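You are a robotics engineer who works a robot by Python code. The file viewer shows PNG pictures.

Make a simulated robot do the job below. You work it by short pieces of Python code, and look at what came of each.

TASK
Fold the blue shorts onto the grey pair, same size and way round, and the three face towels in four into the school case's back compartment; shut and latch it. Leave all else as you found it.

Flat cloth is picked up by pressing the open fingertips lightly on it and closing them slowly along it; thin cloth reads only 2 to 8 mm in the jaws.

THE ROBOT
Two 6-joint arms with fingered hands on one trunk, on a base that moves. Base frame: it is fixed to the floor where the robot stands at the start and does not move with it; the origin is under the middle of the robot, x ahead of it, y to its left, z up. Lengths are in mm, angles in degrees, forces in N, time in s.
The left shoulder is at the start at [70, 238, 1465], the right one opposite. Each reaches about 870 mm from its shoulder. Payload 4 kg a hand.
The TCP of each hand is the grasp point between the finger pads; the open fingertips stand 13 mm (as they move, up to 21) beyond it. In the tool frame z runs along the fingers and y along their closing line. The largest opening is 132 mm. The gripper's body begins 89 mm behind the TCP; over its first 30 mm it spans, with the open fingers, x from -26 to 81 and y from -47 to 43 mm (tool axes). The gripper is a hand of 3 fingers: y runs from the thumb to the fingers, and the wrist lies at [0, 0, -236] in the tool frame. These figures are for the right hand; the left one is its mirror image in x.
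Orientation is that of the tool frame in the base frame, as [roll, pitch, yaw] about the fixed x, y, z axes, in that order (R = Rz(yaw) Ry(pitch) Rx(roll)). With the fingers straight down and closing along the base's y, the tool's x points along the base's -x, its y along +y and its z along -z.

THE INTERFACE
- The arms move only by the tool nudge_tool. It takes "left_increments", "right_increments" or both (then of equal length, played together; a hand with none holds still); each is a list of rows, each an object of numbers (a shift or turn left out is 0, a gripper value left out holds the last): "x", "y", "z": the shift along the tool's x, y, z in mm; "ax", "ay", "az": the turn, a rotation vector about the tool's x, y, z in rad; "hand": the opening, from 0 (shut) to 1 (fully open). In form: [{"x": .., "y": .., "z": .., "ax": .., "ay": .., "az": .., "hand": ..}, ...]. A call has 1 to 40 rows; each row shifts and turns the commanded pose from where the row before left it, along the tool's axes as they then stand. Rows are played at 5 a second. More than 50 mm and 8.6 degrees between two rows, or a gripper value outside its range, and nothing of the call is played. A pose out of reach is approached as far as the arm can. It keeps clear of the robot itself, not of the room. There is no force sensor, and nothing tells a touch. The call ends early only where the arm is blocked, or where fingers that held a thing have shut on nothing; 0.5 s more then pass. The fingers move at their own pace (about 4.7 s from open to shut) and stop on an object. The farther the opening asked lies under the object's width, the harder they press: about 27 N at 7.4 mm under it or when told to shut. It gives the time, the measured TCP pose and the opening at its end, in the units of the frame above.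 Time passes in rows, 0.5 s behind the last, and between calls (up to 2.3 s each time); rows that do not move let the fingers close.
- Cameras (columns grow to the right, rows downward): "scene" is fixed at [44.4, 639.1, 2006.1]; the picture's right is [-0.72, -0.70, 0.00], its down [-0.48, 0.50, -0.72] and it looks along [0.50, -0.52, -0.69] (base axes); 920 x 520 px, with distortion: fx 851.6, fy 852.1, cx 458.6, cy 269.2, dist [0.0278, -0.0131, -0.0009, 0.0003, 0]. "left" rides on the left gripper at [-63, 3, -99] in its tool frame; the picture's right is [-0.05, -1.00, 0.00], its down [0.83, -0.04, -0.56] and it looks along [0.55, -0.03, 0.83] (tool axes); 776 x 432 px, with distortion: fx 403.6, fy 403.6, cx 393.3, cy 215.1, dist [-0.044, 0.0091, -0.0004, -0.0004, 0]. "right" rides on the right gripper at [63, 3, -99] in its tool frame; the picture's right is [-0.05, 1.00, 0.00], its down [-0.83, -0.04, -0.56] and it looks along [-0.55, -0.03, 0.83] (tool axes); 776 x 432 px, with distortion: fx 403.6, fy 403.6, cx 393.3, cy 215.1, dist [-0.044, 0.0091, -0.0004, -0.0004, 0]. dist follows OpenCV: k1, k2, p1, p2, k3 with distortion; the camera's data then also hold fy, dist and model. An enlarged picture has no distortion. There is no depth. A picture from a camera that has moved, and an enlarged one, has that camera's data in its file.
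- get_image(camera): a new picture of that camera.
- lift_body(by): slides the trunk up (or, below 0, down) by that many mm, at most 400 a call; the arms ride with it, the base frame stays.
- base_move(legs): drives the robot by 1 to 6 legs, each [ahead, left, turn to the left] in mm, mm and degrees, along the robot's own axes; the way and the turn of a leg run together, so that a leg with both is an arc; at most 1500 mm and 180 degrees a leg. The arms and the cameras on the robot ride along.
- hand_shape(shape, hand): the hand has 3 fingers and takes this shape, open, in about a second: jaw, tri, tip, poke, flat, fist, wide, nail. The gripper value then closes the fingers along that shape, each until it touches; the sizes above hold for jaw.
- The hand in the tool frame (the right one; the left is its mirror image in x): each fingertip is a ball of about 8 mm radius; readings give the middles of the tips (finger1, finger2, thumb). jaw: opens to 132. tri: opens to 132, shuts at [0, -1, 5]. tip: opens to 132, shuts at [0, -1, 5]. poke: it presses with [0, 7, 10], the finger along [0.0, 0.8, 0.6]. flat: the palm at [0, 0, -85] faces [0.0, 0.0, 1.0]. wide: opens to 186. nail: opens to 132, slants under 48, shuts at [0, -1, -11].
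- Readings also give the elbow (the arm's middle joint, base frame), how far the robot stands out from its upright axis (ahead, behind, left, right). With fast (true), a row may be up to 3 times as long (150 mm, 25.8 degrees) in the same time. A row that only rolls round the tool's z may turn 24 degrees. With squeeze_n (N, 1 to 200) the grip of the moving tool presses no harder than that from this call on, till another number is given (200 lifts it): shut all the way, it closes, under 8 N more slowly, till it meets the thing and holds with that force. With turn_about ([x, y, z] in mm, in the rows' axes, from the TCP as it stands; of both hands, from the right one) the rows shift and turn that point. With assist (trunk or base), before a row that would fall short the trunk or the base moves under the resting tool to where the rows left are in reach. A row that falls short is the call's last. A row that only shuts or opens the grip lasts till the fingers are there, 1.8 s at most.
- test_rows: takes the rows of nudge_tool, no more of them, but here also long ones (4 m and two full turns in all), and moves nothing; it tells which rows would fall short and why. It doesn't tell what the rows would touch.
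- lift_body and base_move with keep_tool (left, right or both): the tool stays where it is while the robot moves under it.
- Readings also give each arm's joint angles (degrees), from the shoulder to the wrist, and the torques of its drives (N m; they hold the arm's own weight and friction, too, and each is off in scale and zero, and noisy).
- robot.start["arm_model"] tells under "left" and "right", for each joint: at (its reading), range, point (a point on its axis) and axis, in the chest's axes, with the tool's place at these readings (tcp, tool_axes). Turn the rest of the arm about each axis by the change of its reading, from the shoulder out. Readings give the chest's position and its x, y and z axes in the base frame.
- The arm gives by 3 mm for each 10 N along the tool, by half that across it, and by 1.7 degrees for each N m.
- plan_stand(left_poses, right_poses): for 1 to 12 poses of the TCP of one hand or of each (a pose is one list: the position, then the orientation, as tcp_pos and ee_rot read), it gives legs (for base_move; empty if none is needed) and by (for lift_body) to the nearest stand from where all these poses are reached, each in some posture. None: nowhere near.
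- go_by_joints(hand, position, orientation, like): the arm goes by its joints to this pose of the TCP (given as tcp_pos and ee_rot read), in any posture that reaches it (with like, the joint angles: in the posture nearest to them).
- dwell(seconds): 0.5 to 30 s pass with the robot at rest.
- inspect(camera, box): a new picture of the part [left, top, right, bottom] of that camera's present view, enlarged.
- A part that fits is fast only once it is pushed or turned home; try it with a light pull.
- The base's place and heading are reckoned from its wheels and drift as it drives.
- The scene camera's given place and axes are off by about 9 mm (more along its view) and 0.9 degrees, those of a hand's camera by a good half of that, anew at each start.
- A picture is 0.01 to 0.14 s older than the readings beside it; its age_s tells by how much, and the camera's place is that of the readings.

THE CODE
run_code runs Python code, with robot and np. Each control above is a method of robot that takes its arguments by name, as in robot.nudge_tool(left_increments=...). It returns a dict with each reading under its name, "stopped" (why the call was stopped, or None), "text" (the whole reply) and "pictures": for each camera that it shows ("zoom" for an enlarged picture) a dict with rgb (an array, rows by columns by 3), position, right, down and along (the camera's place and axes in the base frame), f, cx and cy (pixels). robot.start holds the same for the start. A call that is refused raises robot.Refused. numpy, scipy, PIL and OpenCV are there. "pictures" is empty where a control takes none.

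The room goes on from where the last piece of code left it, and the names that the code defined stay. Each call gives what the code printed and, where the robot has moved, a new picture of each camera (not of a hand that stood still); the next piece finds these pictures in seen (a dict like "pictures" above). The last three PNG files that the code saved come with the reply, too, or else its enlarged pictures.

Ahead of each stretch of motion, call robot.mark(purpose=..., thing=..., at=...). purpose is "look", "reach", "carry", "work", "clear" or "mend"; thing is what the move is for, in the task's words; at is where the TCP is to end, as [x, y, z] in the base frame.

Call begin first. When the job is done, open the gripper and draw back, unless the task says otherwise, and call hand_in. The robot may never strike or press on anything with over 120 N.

Request:
begin()

```text
The code runs in /workdir/runs/start0.
time_s: 0.0
left_tcp_pos: [487.3, 174.5, 986.8]
left_ee_rot: [180.0, 0.1, 180.0]
left_gripper_width: 131.9
left_shape: jaw
left_fingertips: [[-11.9, 73.6, 5.2], [11.6, 74.6, 5.3], [0.4, -75.3, 3.7]]
left_joint angles: [13.5, -10.8, 0.0, 92.6, -11.0, -105.9, 89.5]
left_joint torques: [9.36, -2.31, 0.11, 3.53, -0.03, 0.05, 0.06]
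left_elbow: [173.0, 177.0, 1165.0]
right_tcp_pos: [484.1, -184.2, 986.6]
right_ee_rot: [-180.0, 0.0, -180.0]
right_gripper_width: 131.9
right_shape: jaw
right_fingertips: [[10.7, 74.0, 4.8], [-11.9, 74.0, 5.2], [0.4, -75.4, 3.6]]
right_joint angles: [13.0, -9.3, 0.0, 93.6, -9.4, -106.4, -90.6]
right_joint torques: [9.97, -2.56, -0.42, 5.92, -0.13, -0.07, 0.09]
right_elbow: [170.0, -186.0, 1163.0]
trunk travel left (down, up): [-910.0, 30.0]
robot x, y, heading: [-2.2, -0.0, -0.1]
stands out: [580.0, 260.0, 300.0, 300.0]
chest position: [3.4, 0.0, 1464.1]
chest axes: [[1.0, 0.0, -0.0023], [0.0, 1.0, 0.0], [0.0023, 0.0, 1.0]]
at 0 s; pictures: scene, right, left
```

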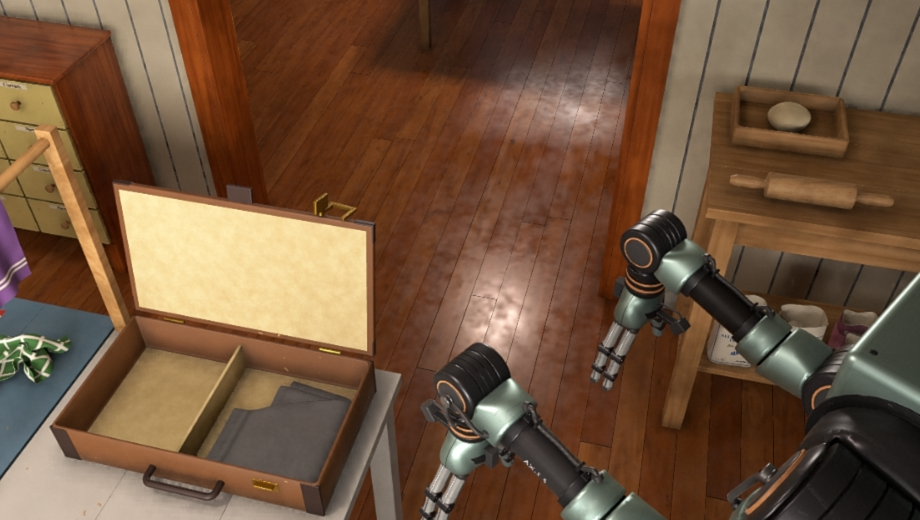

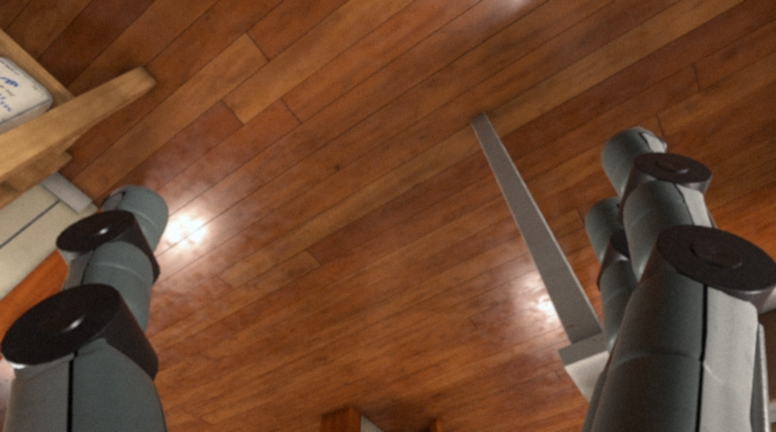

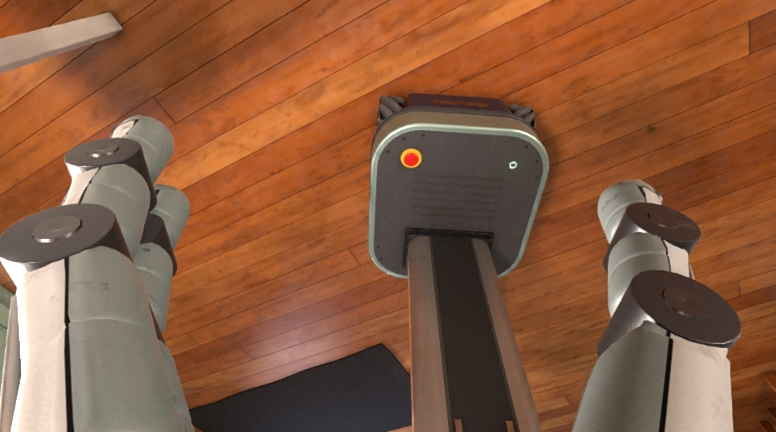

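```python
import json
s=robot.start
for k,v in s.items():
    if k=='pictures':
        for c,p in v.items():
            print(c,{a:(b if a!='rgb' else b.shape) for a,b in p.items()})
    else: print(k,':',v)
r=robot.inspect(camera='scene',box=[0,150,460,520])
print(r['text'])
print([m for m in dir(robot) if not m.startswith('_')])
```

```text
stopped : None
text : time_s: 0.0
left_tcp_pos: [487.3, 174.5, 986.8]
left_ee_rot: [180.0, 0.1, 180.0]
left_gripper_width: 131.9
left_shape: jaw
left_fingertips: [[-11.9, 73.6, 5.2], [11.6, 74.6, 5.3], [0.4, -75.3, 3.7]]
left_joint angles: [13.5, -10.8, 0.0, 92.6, -11.0, -105.9, 89.5]
left_joint torques: [9.36, -2.31, 0.11, 3.53, -0.03, 0.05, 0.06]
left_elbow: [173.0, 177.0, 1165.0]
right_tcp_pos: [484.1, -184.2, 986.6]
right_ee_rot: [-180.0, 0.0, -180.0]
right_gripper_width: 131.9
right_shape: jaw
right_fingertips: [[10.7, 74.0, 4.8], [-11.9, 74.0, 5.2], [0.4, -75.4, 3.6]]
right_joint angles: [13.0, -9.3, 0.0, 93.6, -9.4, -106.4, -90.6]
right_joint torques: [9.97, -2.56, -0.42, 5.92, -0.13, -0.07, 0.09]
right_elbow: [170.0, -186.0, 1163.0]
trunk travel left (down, up): [-910.0, 30.0]
robot x, y, heading: [-2.2, -0.0, -0.1]
stands out: [580.0, 260.0, 300.0, 300.0]
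chest position: [3.4, 0.0, 1464.1]
chest axes: [[1.0, 0.0, -0.0023], [0.0, 1.0, 0.0], [0.0023, 0.0, 1.0]]
time_s : 0.0
left_tcp_pos : [487.3, 174.5, 986.8]
left_ee_rot : [180.0, 0.1, 180.0]
left_gripper_width : 131.9
left_shape : jaw
left_fingertips : [[-11.9, 73.6, 5.2], [11.6, 74.6, 5.3], [0.4, -75.3, 3.7]]
left_joint angles : [13.5, -10.8, 0.0, 92.6, -11.0, -105.9, 89.5]
left_joint torques : [9.36, -2.31, 0.11, 3.53, -0.03, 0.05, 0.06]
left_elbow : [173.0, 177.0, 1165.0]
right_tcp_pos : [484.1, -184.2, 986.6]
right_ee_rot : [-180.0, 0.0, -180.0]
right_gripper_width : 131.9
right_shape : jaw
right_fingertips : [[10.7, 74.0, 4.8], [-11.9, 74.0, 5.2], [0.4, -75.4, 3.6]]
right_joint angles : [13.0, -9.3, 0.0, 93.6, -9.4, -106.4, -90.6]
right_joint torques : [9.97, -2.56, -0.42, 5.92, -0.13, -0.07, 0.09]
right_elbow : [170.0, -186.0, 1163.0]
trunk travel left (down, up) : [-910.0, 30.0]
robot x, y, heading : [-2.2, -0.0, -0.1]
stands out : [580.0, 260.0, 300.0, 300.0]
chest position : [3.4, 0.0, 1464.1]
chest axes : [[1.0, 0.0, -0.0023], [0.0, 1.0, 0.0], [0.0023, 0.0, 1.0]]
scene {'position': array([  44.4,  639.1, 2006.1]), 'right': array([-0.7182, -0.6958,  0.    ]), 'down': array([-0.4802,  0.4957, -0.7237]), 'along': array([ 0.5036, -0.5198, -0.6901]), 'f': 851.6, 'cx': 458.6, 'cy': 269.2, 'fy': 852.1, 'dist': array([ 0.0278, -0.0131, -0.0009,  0.0003,  0.    ]), 'model': 'radial', 'age_s': 0.08, 'rgb': (520, 920, 3)}
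right {'position': array([ 421.1, -181.1, 1085.4]), 'right': array([0.0528, 0.9986, 0.0014]), 'down': array([ 0.8306, -0.0447,  0.5551]), 'along': array([ 0.5544, -0.0281, -0.8318]), 'f': 403.6, 'cx': 393.3, 'cy': 215.1, 'fy': 403.6, 'dist': array([-0.044 ,  0.0091, -0.0004, -0.0004,  0.    ]), 'model': 'radial', 'age_s': 0.087, 'rgb': (432, 776, 3)}
left {'position': array([ 548.8,  178.1, 1086.5]), 'right': array([ 0.0507, -0.9987, -0.0013]), 'down': array([-0.8316, -0.0429,  0.5537]), 'along': array([-0.553 , -0.0271, -0.8327]), 'f': 403.6, 'cx': 393.3, 'cy': 215.1, 'fy': 403.6, 'dist': array([-0.044 ,  0.0091, -0.0004, -0.0004,  0.    ]), 'model': 'radial', 'age_s': 0.076, 'rgb': (432, 776, 3)}
arm_model : {'left': {'at': [13.54, -10.85, 0.0, 92.6, -11.01, -105.88, 89.46], 'range': [[-66.0, 170.0], [-23.0, 147.0], [0.0, 0.0], [2.0, 144.0], [-164.0, 164.0], [-115.0, 115.0], [-172.0, 172.0]], 'point': [[66.6, 167.9, 0.6], [66.6, 237.7, 0.6], [88.9, 219.6, -91.2], [170.0, 177.4, -298.2], [275.2, 172.6, -298.2], [481.2, 174.5, -238.3], [481.5, 174.5, -293.3]], 'axis': [[0.0, -1.0, 0.0], [0.9717, 0.0, 0.2363], [0.0, 0.0, 0.0], [-0.0445, -0.9821, 0.1829], [-0.9601, -0.0086, -0.2794], [0.009, -1.0, -0.0004], [-0.0061, -0.0005, 1.0]], 'slides': [False, False, False, False, False, False, False], 'tcp': [482.6, 174.6, -474.6], 'tool_axes': [[-1.0, 0.0004, -0.0061], [0.0004, 1.0, 0.0005], [0.0061, 0.0005, -1.0]]}, 'right': {'at': [13.01, -9.29, 0.0, 93.56, -9.41, -106.41, -90.59], 'range': [[-66.0, 170.0], [-23.0, 147.0], [0.0, 0.0], [2.0, 144.0], [-164.0, 164.0], [-115.0, 115.0], [-172.0, 172.0]], 'point': [[66.6, -167.8, 0.6], [66.6, -237.6, 0.6], [88.2, -222.1, -91.8], [167.7, -185.9, -300.6], [272.9, -182.1, -300.0], [478.4, -184.3, -238.5], [478.6, -184.2, -293.5]], 'axis':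 [[0.0, -1.0, 0.0], [-0.9738, 0.0, -0.2275], [0.0, 0.0, 0.0], [0.0367, -0.9869, -0.1571], [0.958, -0.01, 0.2867], [-0.0103, -0.9999, -0.0005], [0.0045, 0.0005, -1.0]], 'slides': [False, False, False, False, False, False, False], 'tcp': [479.4, -184.1, -474.8], 'tool_axes': [[-1.0, 0.0001, -0.0045], [0.0001, 1.0, 0.0005], [0.0045, 0.0005, -1.0]]}}
1.40 times; it has an f, cx and cy of its own
['Refused', 'start']
at 0 s; pictures: 002_zoom.png
```

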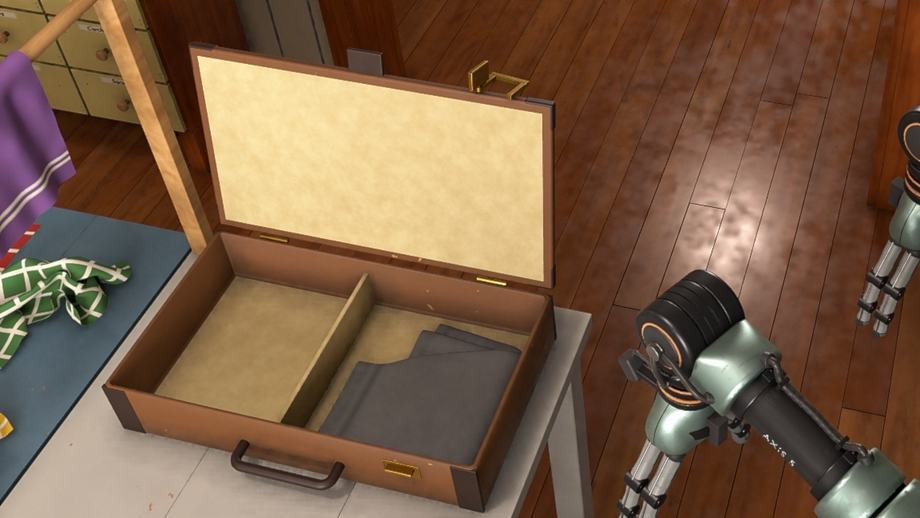

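```python
import numpy as np, cv2
from PIL import Image
from scipy.spatial.transform import Rotation as Rot
np.set_printoptions(precision=1,suppress=True,linewidth=160)
def ray(p,u,v):
    K=np.array([[p['f'],0,p['cx']],[0,p.get('fy',p['f']),p['cy']],[0,0,1.]])
    d=np.array(p['dist'],float) if p.get('dist') is not None else np.zeros(5)
    xy=cv2.undistortPoints(np.array([[[u,v]]],float),K,d)[0,0]
    r=np.array(p['right'])*xy[0]+np.array(p['down'])*xy[1]+np.array(p['along'])
    return np.array(p['position'],float), r/np.linalg.norm(r)
def onz(p,u,v,z):
    o,r=ray(p,u,v); return o+r*(z-o[2])/r[2]
def proj(p,P):
    P=np.atleast_2d(np.array(P,float))-np.array(p['position'])
    c=np.stack([P@np.array(p['right']),P@np.array(p['down']),P@np.array(p['along'])],1)
    K=np.array([[p['f'],0,p['cx']],[0,p.get('fy',p['f']),p['cy']],[0,0,1.]])
    d=np.array(p['dist'],float) if p.get('dist') is not None else np.zeros(5)
    uv,_=cv2.projectPoints(c,np.zeros(3),np.zeros(3),K,d)
    return uv[:,0,:]
def tri(obs):
    A=np.zeros((3,3));b=np.zeros(3);R=[]
    for p,u,v in obs:
        o,r=ray(p,u,v);M=np.eye(3)-np.outer(r,r);A+=M;b+=M@o;R.append((o,M))
    X=np.linalg.solve(A,b)
    return X,[round(float(np.linalg.norm(M@(X-o))),1) for o,M in R]
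S0=robot.start['pictures']['scene'];L0=robot.start['pictures']['left'];R0=robot.start['pictures']['right']
print('leg foot', onz(L0,115,22,0), onz(R0,482,118,0))
for z in (720,760,800,850):
    print(z,[onz(S0,u,v,z) for u,v in [(401,375),(350,519),(114,322),(0,300),(0,478),(66,456),(325,515)]])
a=robot.inspect(camera='scene',box=[0,100,200,420])
b=robot.inspect(camera='scene',box=[200,160,420,290])
c=robot.inspect(camera='scene',box=[150,330,430,520])
```

```text
leg foot [371.3 868.3   0. ] [831.8  47.3   0. ]
720 [array([856.6, -39. , 720. ]), array([692.5, 231. , 720. ]), array([1380.4,  274. ,  720. ]), array([1607.5,  406.5,  720. ]), array([1188.4,  599. ,  720. ]), array([1148.6,  498.7,  720. ]), array([728.3, 255.3, 720. ])]
760 [array([831.3, -17.9, 760. ]), array([672.4, 243.7, 760. ]), array([1338.9,  285.3,  760. ]), array([1558.9,  413.7,  760. ]), array([1152.9,  600.3,  760. ]), array([1114.3,  503. ,  760. ]), array([707. , 267.2, 760. ])]
800 [array([806.1,   3.2, 800. ]), array([652.2, 256.4, 800. ]), array([1297.3,  296.7,  800. ]), array([1510.3,  421. ,  800. ]), array([1117.3,  601.5,  800. ]), array([1079.9,  507.4,  800. ]), array([685.8, 279.2, 800. ])]
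850 [array([774.5,  29.6, 850. ]), array([627. , 272.3, 850. ]), array([1245.4,  310.9,  850. ]), array([1449.5,  430. ,  850. ]), array([1072.8,  603.1,  850. ]), array([1037. ,  512.9,  850. ]), array([659.2, 294.1, 850. ])]
at 0 s; pictures: 003_zoom.png, 004_zoom.png, 005_zoom.png
```

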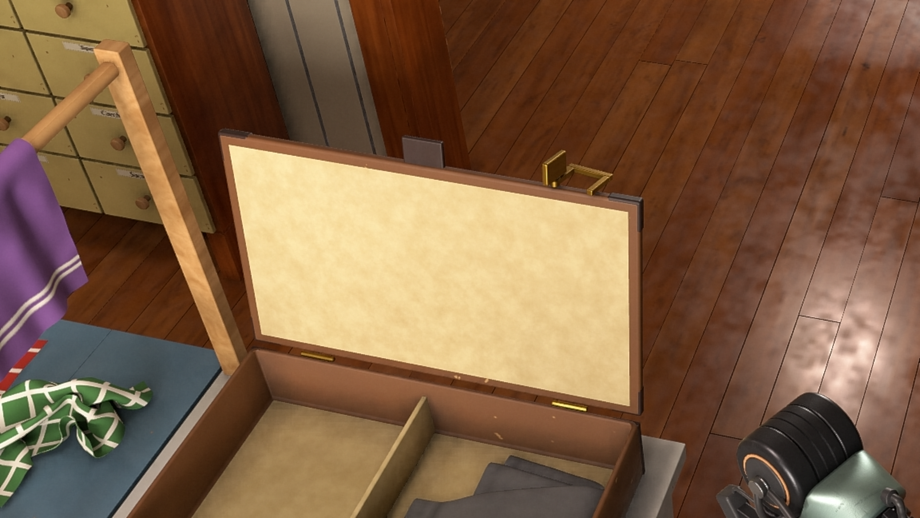

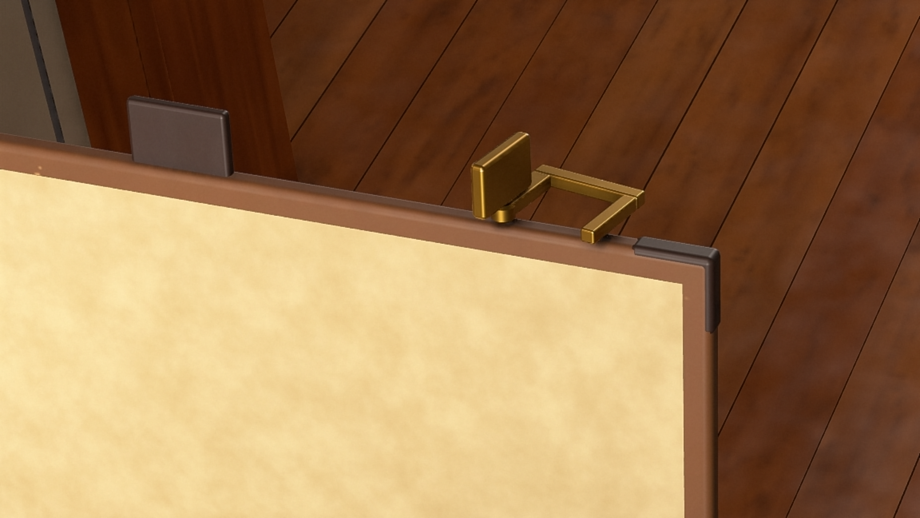

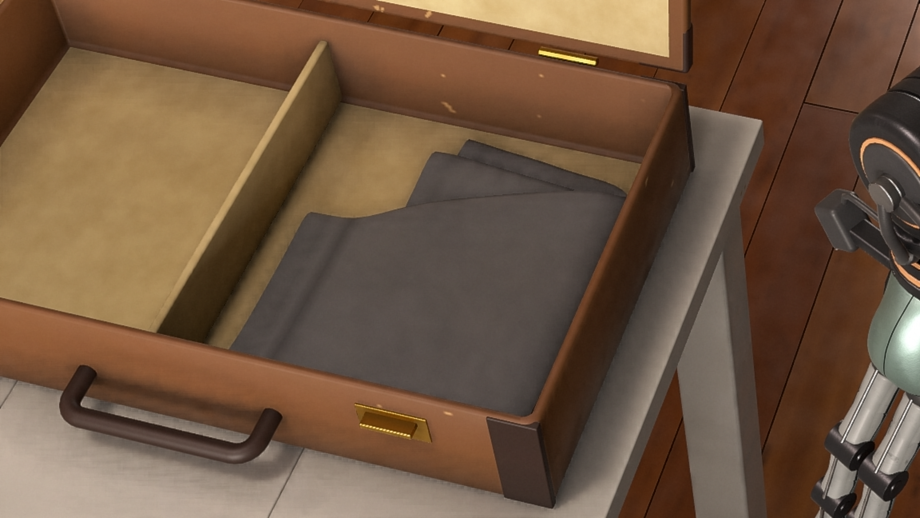

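```python
robot.mark(purpose='reach',thing='table with the shorts and towels',at=[390,535,987])
r=robot.base_move(legs=[[91,127,29.5]])
print(r['text'])
for c,p in r['pictures'].items(): print(c,p['position'],p['along'])
```

```text
time_s: 2.5
left_tcp_pos: [389.1, 540.5, 986.8]
left_ee_rot: [-180.0, 0.0, -150.1]
left_gripper_width: 131.9
left_shape: jaw
left_fingertips: [[-11.9, 73.6, 5.2], [11.6, 74.6, 5.3], [0.4, -75.3, 3.7]]
left_joint angles: [13.5, -10.8, 0.0, 92.7, -11.0, -106.0, 89.4]
left_joint torques: [8.88, -2.29, 0.11, 3.81, -0.03, -0.03, 0.03]
left_elbow: [115.0, 386.0, 1165.0]
right_tcp_pos: [565.3, 227.8, 986.7]
right_ee_rot: [-180.0, -0.1, -150.1]
right_gripper_width: 131.9
right_shape: jaw
right_fingertips: [[10.7, 74.0, 4.8], [-11.9, 74.0, 5.2], [0.4, -75.4, 3.6]]
right_joint angles: [13.0, -9.3, 0.0, 93.6, -9.4, -106.5, -90.6]
right_joint torques: [9.52, -2.8, -0.46, 6.07, -0.15, -0.13, 0.07]
right_elbow: [295.0, 70.0, 1162.9]
trunk travel left (down, up): [-910.0, 30.0]
robot x, y, heading: [53.9, 147.9, 30.0]
stands out: [580.0, 250.0, 300.0, 300.0]
chest position: [57.1, 148.0, 1464.1]
chest axes: [[0.8668, 0.4987, -0.0024], [-0.4987, 0.8668, -0.0001], [0.002, 0.0013, 1.0]]
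at 3 s; pictures: scene, right, left
```

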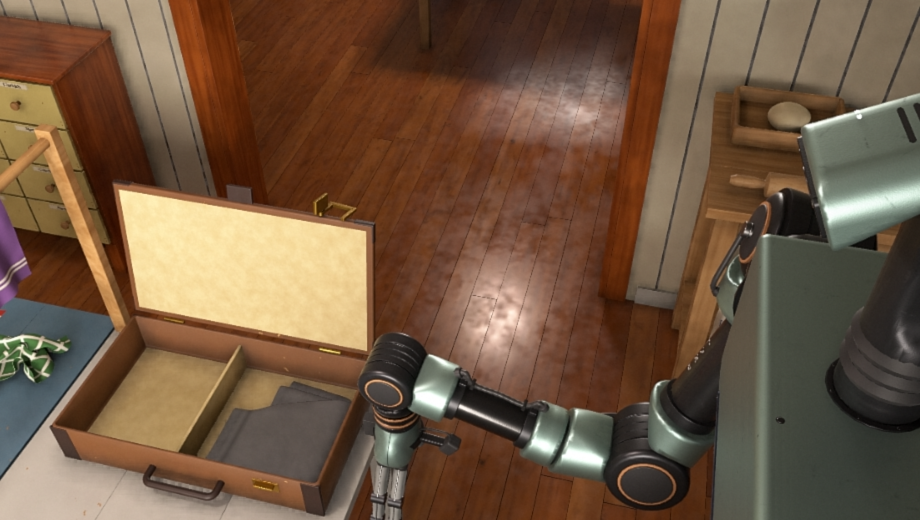

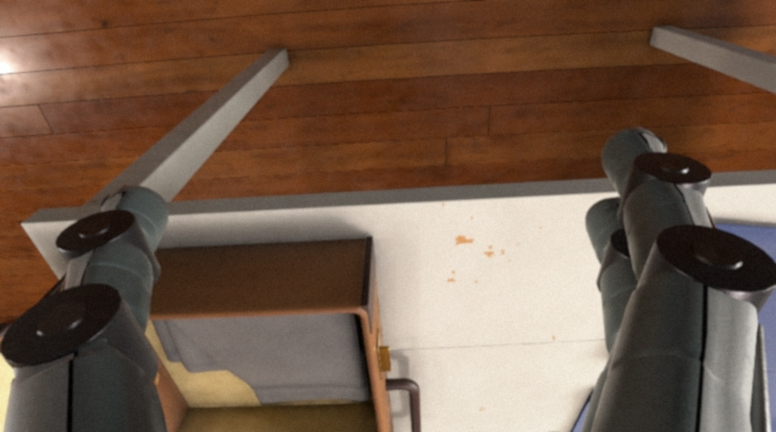

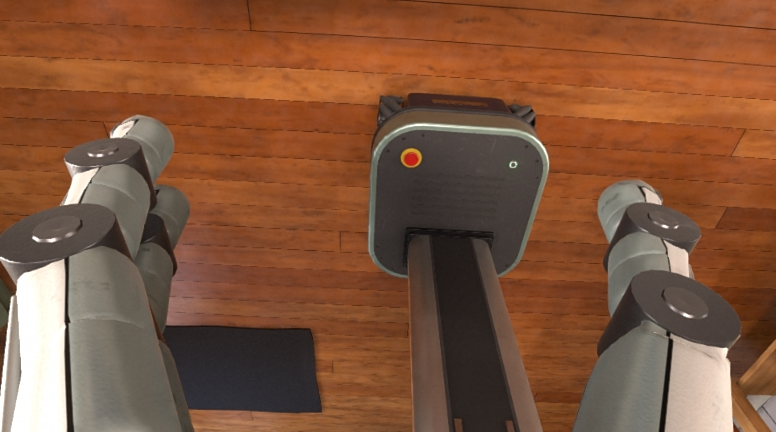

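```python
S1=seen['scene'];R1=seen['right'];L1=seen['left']
def crop(p,box,k=4,name='c.png',grid=None):
    x0,y0,x1,y1=box
    im=cv2.resize(np.ascontiguousarray(p['rgb'][y0:y1,x0:x1]),None,fx=k,fy=k,interpolation=cv2.INTER_CUBIC)
    if grid:
        for x in range((x0//grid+1)*grid,x1,grid):
            X=int((x-x0+.5)*k);cv2.line(im,(X,0),(X,8),(0,255,255),1);cv2.putText(im,str(x),(X-12,20),0,.4,(0,255,255),1)
        for y in range((y0//grid+1)*grid,y1,grid):
            Y=int((y-y0+.5)*k);cv2.line(im,(0,Y),(8,Y),(0,255,255),1);cv2.putText(im,str(y),(10,Y+4),0,.4,(0,255,255),1)
    Image.fromarray(im).save(name)
print('table corner',tri([(S0,401,375),(R1,22,222)]))
print('case bottom corner',tri([(S0,325,515),(R1,372,238)]))
print('case top corner',tri([(S0,320,488),(R1,368,307)]))
z1=robot.inspect(camera='right',box=[0,190,440,432])['pictures']['zoom']
```

```text
table corner (array([771.2,  33.6, 855.5]), [1.0, 1.0])
case bottom corner (array([691.5, 278.1, 809. ]), [9.6, 9.6])
case top corner (array([686.3, 277.9, 892.9]), [9.5, 9.5])
at 3 s; pictures: 008_zoom.png
```

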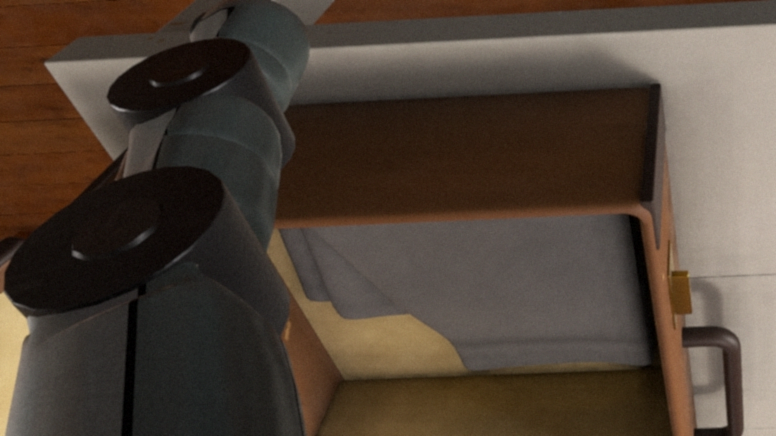

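```python
HD=np.radians(30.0)
RT=Rot.from_euler('z',HD).as_matrix()   # table frame -> base
def T2B(p): return RT@np.array(p,float)
def B2T(p): return (RT.T@np.array(p,float).T).T
def Rtool(yaw=0,tilt=0,side=0):
    # table frame: fingers down, tool y along +v; yaw about z first, then tilt fingers forward (+u), side: fingers toward +v
    R0=Rot.from_euler('xyz',[180,0,180],degrees=True).as_matrix()
    return Rot.from_euler('x',side,degrees=True).as_matrix()@Rot.from_euler('y',-tilt,degrees=True).as_matrix()@Rot.from_euler('z',yaw,degrees=True).as_matrix()@R0
ST={'r':r}
def upd(r):
    ST['r']=r; return r
def pose(h):
    r=ST['r']; return B2T(r[h+'_tcp_pos']), RT.T@Rot.from_euler('xyz',r[h+'_ee_rot'],degrees=True).as_matrix()
def rows_from(start,path):
    p,R=start;rows=[]
    for q in path:
        p2,R2=np.array(q[0],float),q[1]
        d=R.T@(p2-p);w=Rot.from_matrix(R.T@R2).as_rotvec()
        row=dict(x=float(d[0]),y=float(d[1]),z=float(d[2]),ax=float(w[0]),ay=float(w[1]),az=float(w[2]))
        if len(q)>2 and q[2] is not None: row['hand']=float(np.clip(q[2],0,1))
        rows.append(row);p,R=p2,R2
    return rows
def slerp(R1,R2,t): return R1@Rot.from_rotvec(Rot.from_matrix(R1.T@R2).as_rotvec()*t).as_matrix()
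def nsteps(a,b,step=45,ang=8):
    return max(1,int(np.ceil(max(np.linalg.norm(np.array(b[0])-np.array(a[0]))/step,np.degrees(Rot.from_matrix(a[1].T@b[1]).magnitude())/ang))))
def seg(a,b,n=None,step=45,ang=8,hand=None):
    n=n or nsteps(a,b,step,ang)
    return [(np.array(a[0])+(np.array(b[0],float)-np.array(a[0]))*(i/n),slerp(a[1],b[1],i/n),hand) for i in range(1,n+1)]
def show(r=None):
    r=r or ST['r']
    print('t',r['time_s'],'stopped',r['stopped'],'base',r['robot x, y, heading'],'T',B2T(r['chest position']))
    for h in('left','right'):
        p,R=pose(h);print(h,p,'z',np.round(R[:,2],2).tolist(),'y',np.round(R[:,1],2).tolist(),'w',r[h+'_gripper_width'],'q',r[h+'_joint angles'])
def play(L=None,Rr=None,test=False,**kw):
    a={}
    if L: a['left_increments']=rows_from(pose('left'),L)
    if Rr: a['right_increments']=rows_from(pose('right'),Rr)
    if L and Rr:
        n=max(len(L),len(Rr))
        for k in a: a[k]+= [dict(x=0.)]*(n-len(a[k]))
    if test:
        t=robot.test_rows(**a);print(t['text']);return t
    r=upd(robot.nudge_tool(**a,**kw))
    extra=[l for l in r['text'].split('\n') if not any(l.startswith(k) for k in ('time_s','left_','right_','trunk travel','robot x','stands out','chest'))]
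    if extra: print(extra)
    show(r);return r
def mark(purpose,thing,at): robot.mark(purpose=purpose,thing=thing,at=[float(round(x)) for x in T2B(at)])
show()
tgt=(np.array([770,300,1290.]),Rtool(0,55))
pl=seg(pose('left'),tgt)
print(len(pl));play(L=pl,test=True)
```

```text
t 2.5 stopped None base [53.9, 147.9, 30.0] T [ 123.5   99.6 1464.1]
left [607.2 273.5 986.8] z [-0.0, -0.0, -1.0] y [0.0, 1.0, -0.0] w 131.9 q [13.5, -10.8, 0.0, 92.7, -11.0, -106.0, 89.4]
right [603.5 -85.4 986.7] z [-0.0, 0.0, -1.0] y [0.0, 1.0, -0.0] w 131.9 q [13.0, -9.3, 0.0, 93.6, -9.4, -106.5, -90.6]
8
left hand would fall short: row 1, 2, 3, 4 (row 1: the arm would meet the robot's body; short by 23.0 mm and 4.0 degrees; another posture of the arm reaches the last pose; with assist the robot looks for a place from which the rows are in reach)
left fingertips at the last pose, as now bent (base frame): [[488.0, 713.0, 1298.0], [477.0, 706.0, 1279.0], [556.0, 580.0, 1289.0]]
at 3 s; pictures: scene
```

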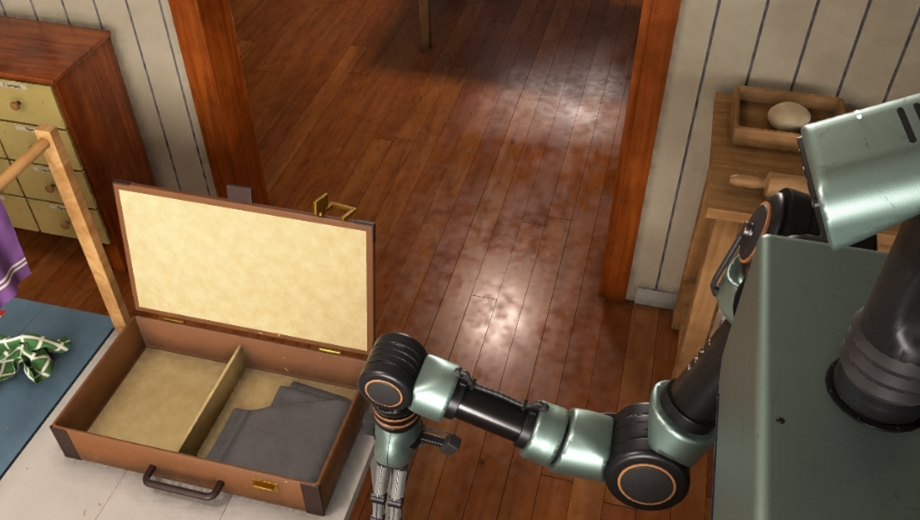

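```python
from scipy.optimize import least_squares
AM=robot.start['arm_model'];JI=[0,1,3,4,5,6]
def ortho(M):
    U,_,V=np.linalg.svd(M);return U@V
def fk(h,q,full=False):
    m=AM[h];R=np.eye(3);t=np.zeros(3);pts=[]
    for j in range(7):
        pts.append(R@np.array(m['point'][j])+t)
        if j==2: continue
        a=np.array(m['axis'][j]);a=a/np.linalg.norm(a);P=np.array(m['point'][j])
        Rj=Rot.from_rotvec(a*np.radians(q[j]-m['at'][j])).as_matrix()
        t=t+R@(P-Rj@P);R=R@Rj
    out=(R@np.array(m['tcp'])+t,R@ortho(np.array(m['tool_axes']).T))
    return out+(pts,) if full else out
def chest():
    r=ST['r'];return B2T(r['chest position']),RT.T@np.array(r['chest axes']).T
def ik(h,p,R,q0=None,ch=None):
    c,C=chest()
    if ch is not None: c=np.array(ch[:3],float);C=Rot.from_euler('z',ch[3] if len(ch)>3 else 0,degrees=True).as_matrix()
    pc=C.T@(np.array(p,float)-c);Rc=C.T@R
    q0=np.array(ST['r'][h+'_joint angles'] if q0 is None else q0,float)
    rg=np.array(AM[h]['range'])[JI]
    def f(x):
        q=np.zeros(7);q[JI]=x;a,A=fk(h,q)
        return np.r_[a-pc,Rot.from_matrix(A.T@Rc).as_rotvec()*300]
    s=least_squares(f,np.clip(q0[JI],rg[:,0]+.01,rg[:,1]-.01),bounds=(rg[:,0],rg[:,1]),max_nfev=60)
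    q=np.zeros(7);q[JI]=s.x
    return q,float(np.linalg.norm(s.fun))
def chk(h,path,ch=None,q0=None,every=1):
    q=q0
    for i,s in enumerate(path):
        q,e=ik(h,s[0],s[1],q,ch)
        if i%every==0 or i==len(path)-1 or e>2: print(i,np.array(s[0]),q[JI],'err %.1f'%e)
    return q
print(ik('left',*pose('left')),ik('right',*pose('right')))
tgt=(np.array([800,370,1290.]),Rtool(0,55))
pl=seg(pose('left'),tgt)
chk('left',pl);t=play(L=pl,test=True)
```

```text
(array([  14. ,  -10.7,    0. ,   91.7,  -10.8, -105.7,   89.7]), 1.128731335535207e-12) (array([  13.5,   -9.1,    0. ,   92.7,   -9.3, -106.2,  -90.4]), 3.649230371551936e-13)
0 [ 628.6  284.3 1020.5] [  14.7   -9.7   97.1   -9.9 -105.5   88.8] err 0.0
1 [ 650.1  295.  1054.2] [  15.9   -8.3  101.4   -8.6 -104.9   88.3] err 0.0
2 [ 671.5  305.7 1087.9] [  17.4   -6.6  104.8   -6.8 -103.8   88.3] err 0.0
3 [ 692.9  316.4 1121.6] [  19.3   -4.5  107.3   -4.7 -102.1   88.6] err 0.0
4 [ 714.3  327.1 1155.2] [ 21.3  -2.2 109.1  -2.3 -99.9  89.3] err 0.0
5 [ 735.7  337.8 1188.9] [ 23.5   0.3 110.1   0.2 -97.   90.1] err 0.0
6 [ 757.2  348.6 1222.6] [ 25.8   2.9 110.4   2.7 -93.4  91. ] err 0.0
7 [ 778.6  359.3 1256.3] [ 28.2   5.4 109.9   5.  -89.1  91.9] err 0.0
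8 [ 800.  370. 1290.] [ 30.6   7.8 108.7   7.  -84.2  92.5] err 0.0
every row is in reach
left fingertips at the last pose, as now bent (base frame): [[479.0, 789.0, 1298.0], [468.0, 782.0, 1279.0], [547.0, 656.0, 1289.0]]
at 3 s; pictures: scene
```

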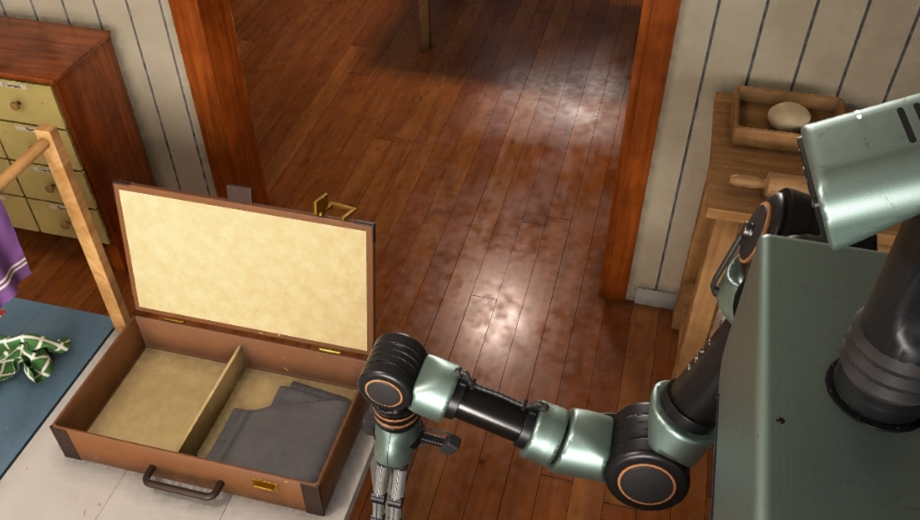

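```python
mark('look','blue shorts and face towels',tgt[0])
r=play(L=pl)
def P2T(p):
    q=dict(p)
    for k in('position','right','down','along'): q[k]=B2T(p[k])
    return q
L2=P2T(r['pictures']['left']);print(L2['position'],L2['along']*100)
```

```text
["left joints allow a turn about the tool's z of: [260.0, -80.0]"]
t 5.4 stopped None base [53.9, 147.9, 30.0] T [ 123.9  100.  1464.1]
left [ 799.4  369.8 1290.4] z [0.82, 0.0, -0.57] y [0.0, 1.0, 0.0] w 131.9 q [30.3, 7.8, 0.0, 109.9, 7.0, -84.8, 92.4]
right [603.5 -85.1 986.6] z [-0.0, 0.0, -1.0] y [0.0, 1.0, -0.0] w 131.9 q [12.9, -9.3, 0.0, 93.7, -9.4, -106.5, -90.6]
Traceback (most recent call last):
  File "code7", line 7, in <module>
    L2=P2T(r['pictures']['left']);print(L2['position'],L2['along']*100)
           ~~~~~~~~~~~~~^^^^^^^^
KeyError: 'left'
at 5 s; pictures: scene, left
```

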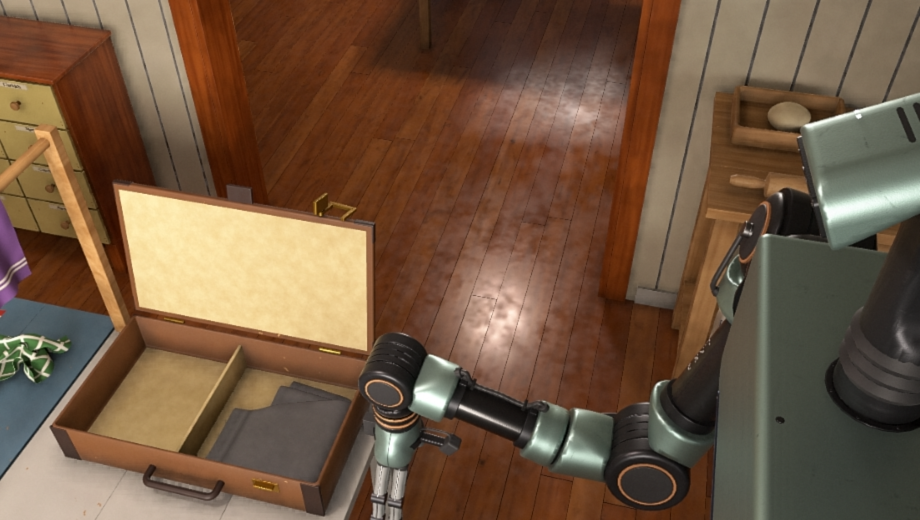

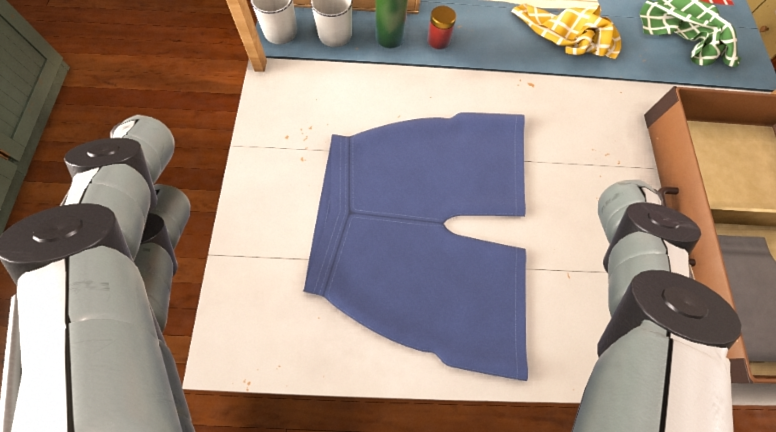

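```python
L2=P2T(seen['left']);S0T=P2T(S0);R1T=P2T(R1)
def zoom(cam,box):
    return P2T(robot.inspect(camera=cam,box=box)['pictures']['zoom'])
def img(cam): return P2T(robot.get_image(camera=cam)['pictures'][cam])
Z2a=zoom('left',[230,90,600,400]);Z2b=zoom('left',[420,0,776,200]);Z2c=zoom('left',[560,190,776,400])
Image.fromarray(Z2a['rgb']).save('a.png');Image.fromarray(Z2b['rgb']).save('b.png');Image.fromarray(Z2c['rgb']).save('c.png')
tgt=(np.array([830,330,1340.]),Rtool(0,85))
pl=seg(pose('left'),tgt)
chk('left',pl,every=9)
mark('look','face towels',tgt[0])
r=play(L=pl)
```

```text
0 [ 807.   359.8 1302.8] [ 27.7   5.5 110.8   4.5 -75.9  91.9] err 0.0
3 [ 830.  330. 1340.] [ 21.5  -1.6 109.3  -1.2 -45.8  89.3] err 0.0
["left joints allow a turn about the tool's z of: [260.0, -80.0]"]
t 6.8 stopped None base [53.9, 147.9, 30.0] T [ 123.5   99.6 1464.1]
left [ 829.2  329.7 1340.8] z [1.0, -0.0, -0.09] y [0.0, 1.0, -0.0] w 131.9 q [21.2, -1.5, 0.0, 110.3, -0.8, -46.4, 89.4]
right [603.5 -85.4 986.7] z [-0.0, 0.0, -1.0] y [0.0, 1.0, -0.0] w 131.9 q [13.0, -9.3, 0.0, 93.6, -9.4, -106.5, -90.6]
at 7 s; pictures: scene, left, a.png, b.png, c.png
```

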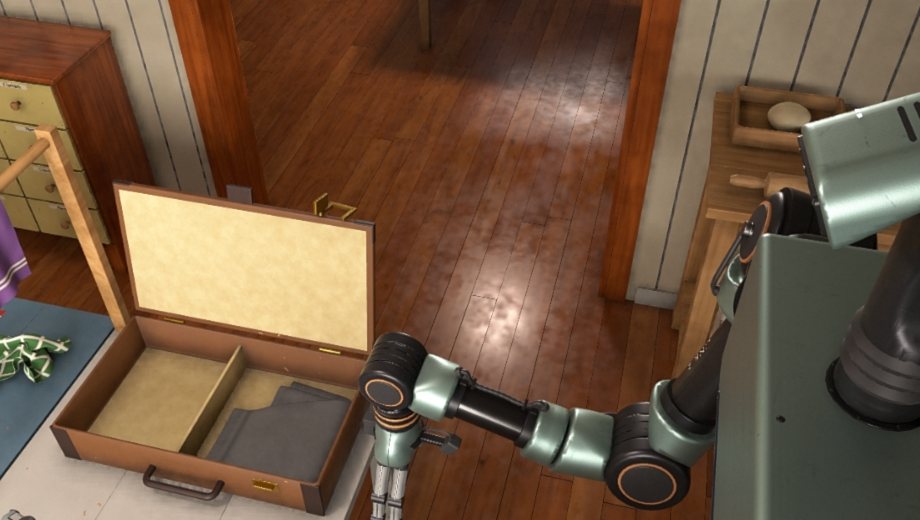

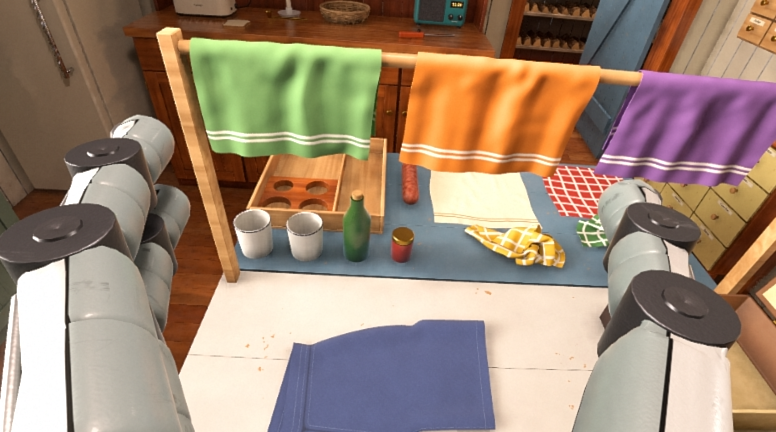

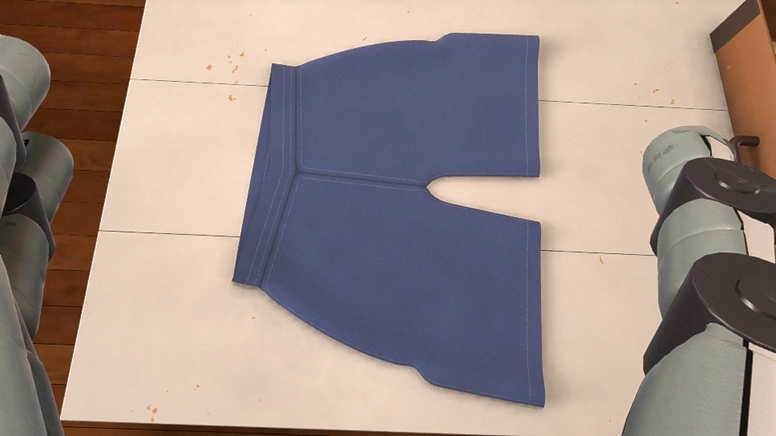

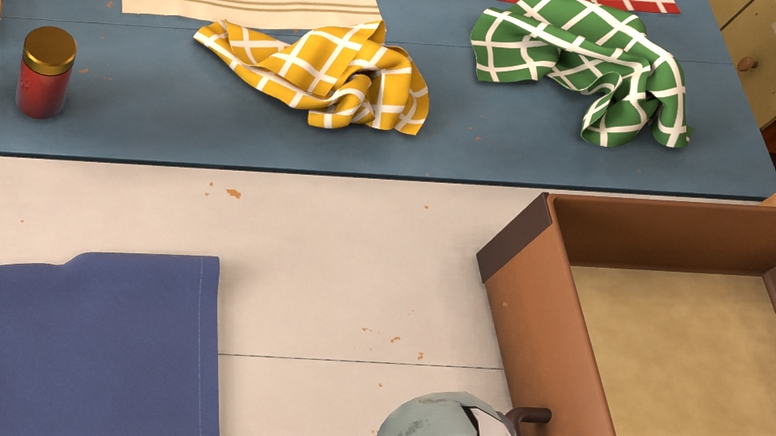

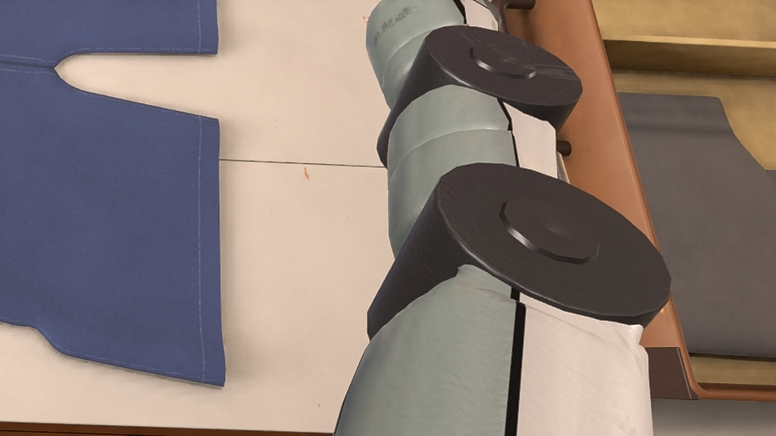

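```python
L3=P2T(seen['left']);print(L2['position'],L3['position'])
Z3a=zoom('left',[140,15,420,175]);Z3b=zoom('left',[380,35,660,195]);Z3c=zoom('left',[540,50,776,200])
Image.fromarray(Z3a['rgb']).save('a.png');Image.fromarray(Z3b['rgb']).save('b.png');Image.fromarray(Z3c['rgb']).save('c.png')
print('post foot',tri([(L2,259,70),(L3,232,281)]))
print('hem far',tri([(L2,524,114),(L3,484,321)]))
print('waist far',tri([(L2,332,135),(L3,294,343)]))
print('spot',tri([(L2,568,274),(R1T,553,338)]))
print('spot2',tri([(L2,531,85),(L3,488,292)]))
print('case far corner top',tri([(L2,678,87),(S0T,51,428)]))
print('case far corner bot',tri([(L2,645,116),(S0T,66,456)]))
```

```text
[ 753.7  373.6 1399. ] [ 735.7  334.  1412.4]
post foot (array([1163.7,  564.3,  920.2]), [1.0, 1.0])
hem far (array([1133.2,  159.8,  882.8]), [0.1, 0.1])
waist far (array([1070.5,  450.8,  898.4]), [0.8, 0.8])
spot (array([905.7,  77.1, 792.2]), [3.3, 3.3])
spot2 (array([1182.3,  147.2,  894.6]), [1.6, 1.6])
case far corner top (array([1169.1,  -80. ,  914.4]), [6.5, 6.5])
case far corner bot (array([1189.2,  -95.5,  810.3]), [6.2, 6.2])
at 7 s; pictures: a.png, b.png, c.png
```

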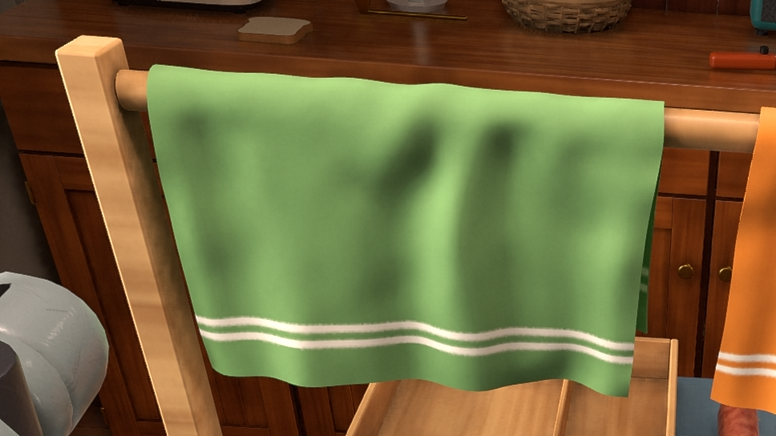

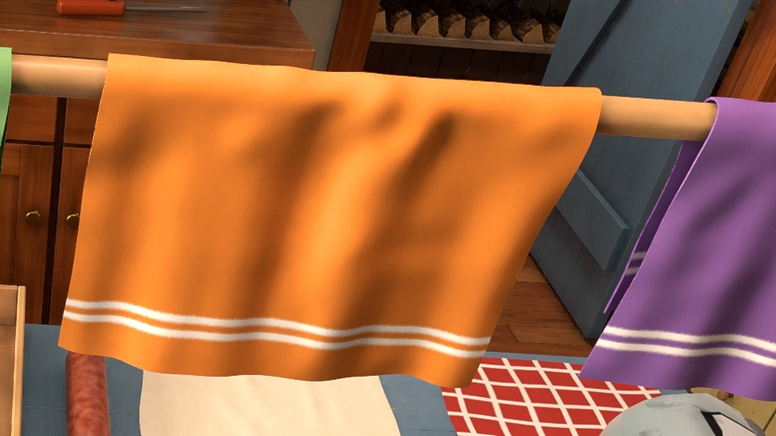

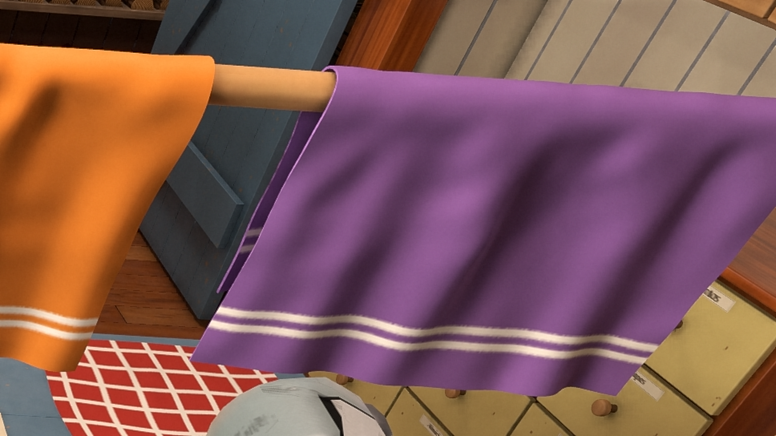

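```python
for n,uv in dict(waistfar=(272,64),waistnear=(232,281),hemfar=(539,35),hemfar_in=(539,177),hemnear_in=(541,222),hemnear=(545,406),crotch=(427,186),hipfar=(450,33),hipnear=(432,384),wb_mid=(297,171)).items():
    print(n,onz(Z2a,*uv,830))
print('table',[onz(L2,*uv,830) for uv in [(183,389),(575,402),(249,59),(776,90),(776,405)]])
a=robot.inspect(camera='scene',box=[0,250,240,385]);ZS1=P2T(a['pictures']['zoom'])
a=robot.inspect(camera='scene',box=[30,385,270,520]);ZS2=P2T(a['pictures']['zoom'])
a=robot.inspect(camera='right',box=[330,190,776,432]);ZR1=P2T(a['pictures']['zoom'])
```

```text
waistfar [1113.3  461.4  830. ]
waistnear [856.3 480.9 830. ]
hemfar [1171.5  137.5  830. ]
hemfar_in [982.7 155.2 830. ]
hemnear_in [930.6 157.9 830. ]
hemnear [747.2 171.4 830. ]
crotch [966.9 280.4 830. ]
hipfar [1168.5  248.1  830. ]
hipnear [764.  279.6 830. ]
wb_mid [978.7 423.2 830. ]
table [array([723.6, 623.2, 830. ]), array([720.7, 110. , 830. ]), array([1263.1,  621.7,  830. ]), array([1259.1, -357.9,  830. ]), array([ 718.1, -175.4,  830. ])]
at 7 s; pictures: 023_zoom.png, 024_zoom.png, 025_zoom.png
```

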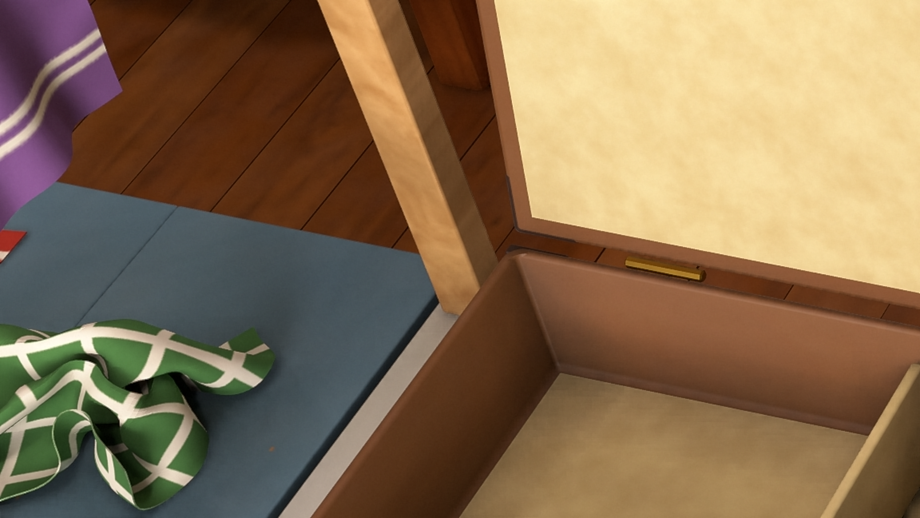

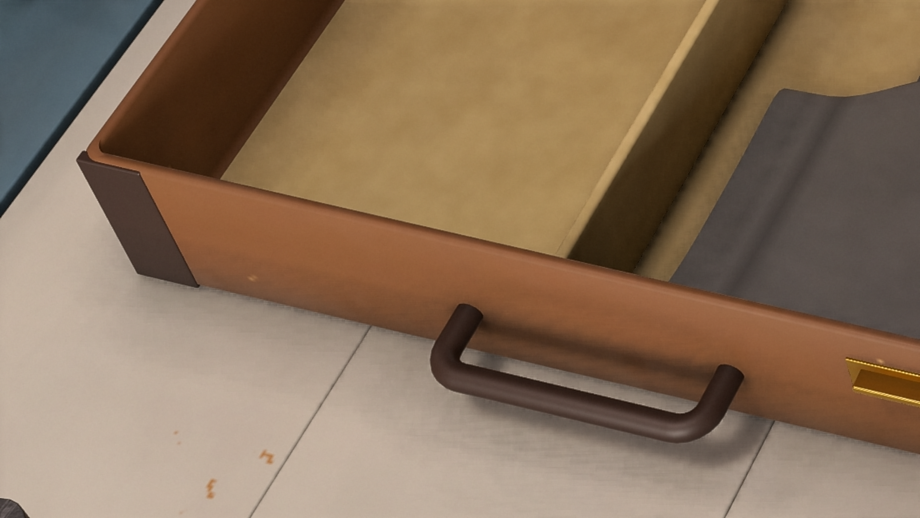

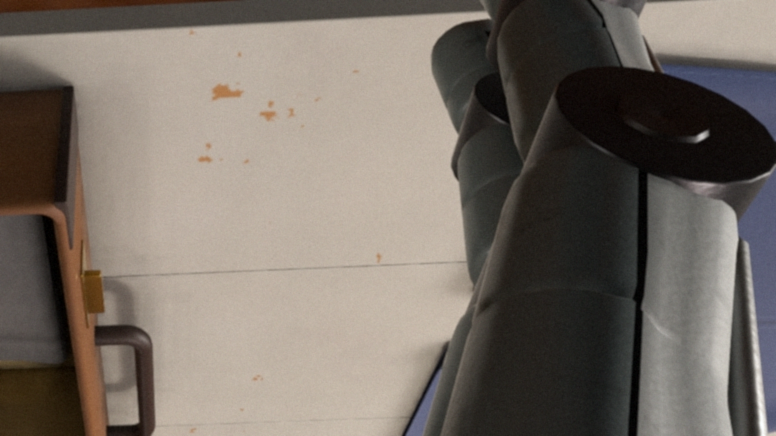

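```python
Z1=P2T(z1);ZS0=P2T(c['pictures']['zoom']) if isinstance(c,dict) else None
ZS0=P2T(robot.inspect(camera='scene',box=[150,330,430,520])['pictures']['zoom'])
def axes(p): return np.stack([p['right'],p['down'],p['along']],1)
def tag(z,full,cam): z['cam']=cam;z['Rf']=ortho(axes(full));return z
for z in (S0T,ZS0,ZS1,ZS2): tag(z,S0T,'scene')
for z in (R1T,ZR1,Z1): tag(z,R1T,'right')
for z in (L2,Z2a,Z2b,Z2c): tag(z,L2,'left')
for z in (L3,Z3a,Z3b,Z3c): tag(z,L3,'left')
print(Z2a['along'],L2['along'],Z2a['f'],Z2a['cx'],Z2a['cy'],Z2a.get('dist'))
Z3d=tag(zoom('left',[200,250,620,432]),L3,'left');Z3e=tag(zoom('left',[420,190,660,320]),L3,'left')
CAL={'left':np.zeros(6),'right':np.zeros(6),'scene':np.zeros(6)}
def cal(p,C=None):
    x=(C or CAL)[p['cam']];Rf=p['Rf'];q=dict(p)
    D=Rf@Rot.from_rotvec(np.radians(x[3:])).as_matrix()@Rf.T
    q['position']=p['position']+Rf@x[:3]
    for k in('right','down','along'): q[k]=D@p[k]
    return q
crop(Z2a,(180,20,700,300),2,'a.png',50)
Image.fromarray(Z3d['rgb']).save('b.png');Image.fromarray(Z3e['rgb']).save('c.png')
```

```text
[ 0.4 -0.  -0.9] [ 0.4 -0.  -0.9] 557.3 356.7 175.3 None
at 7 s; pictures: a.png, b.png, c.png
```

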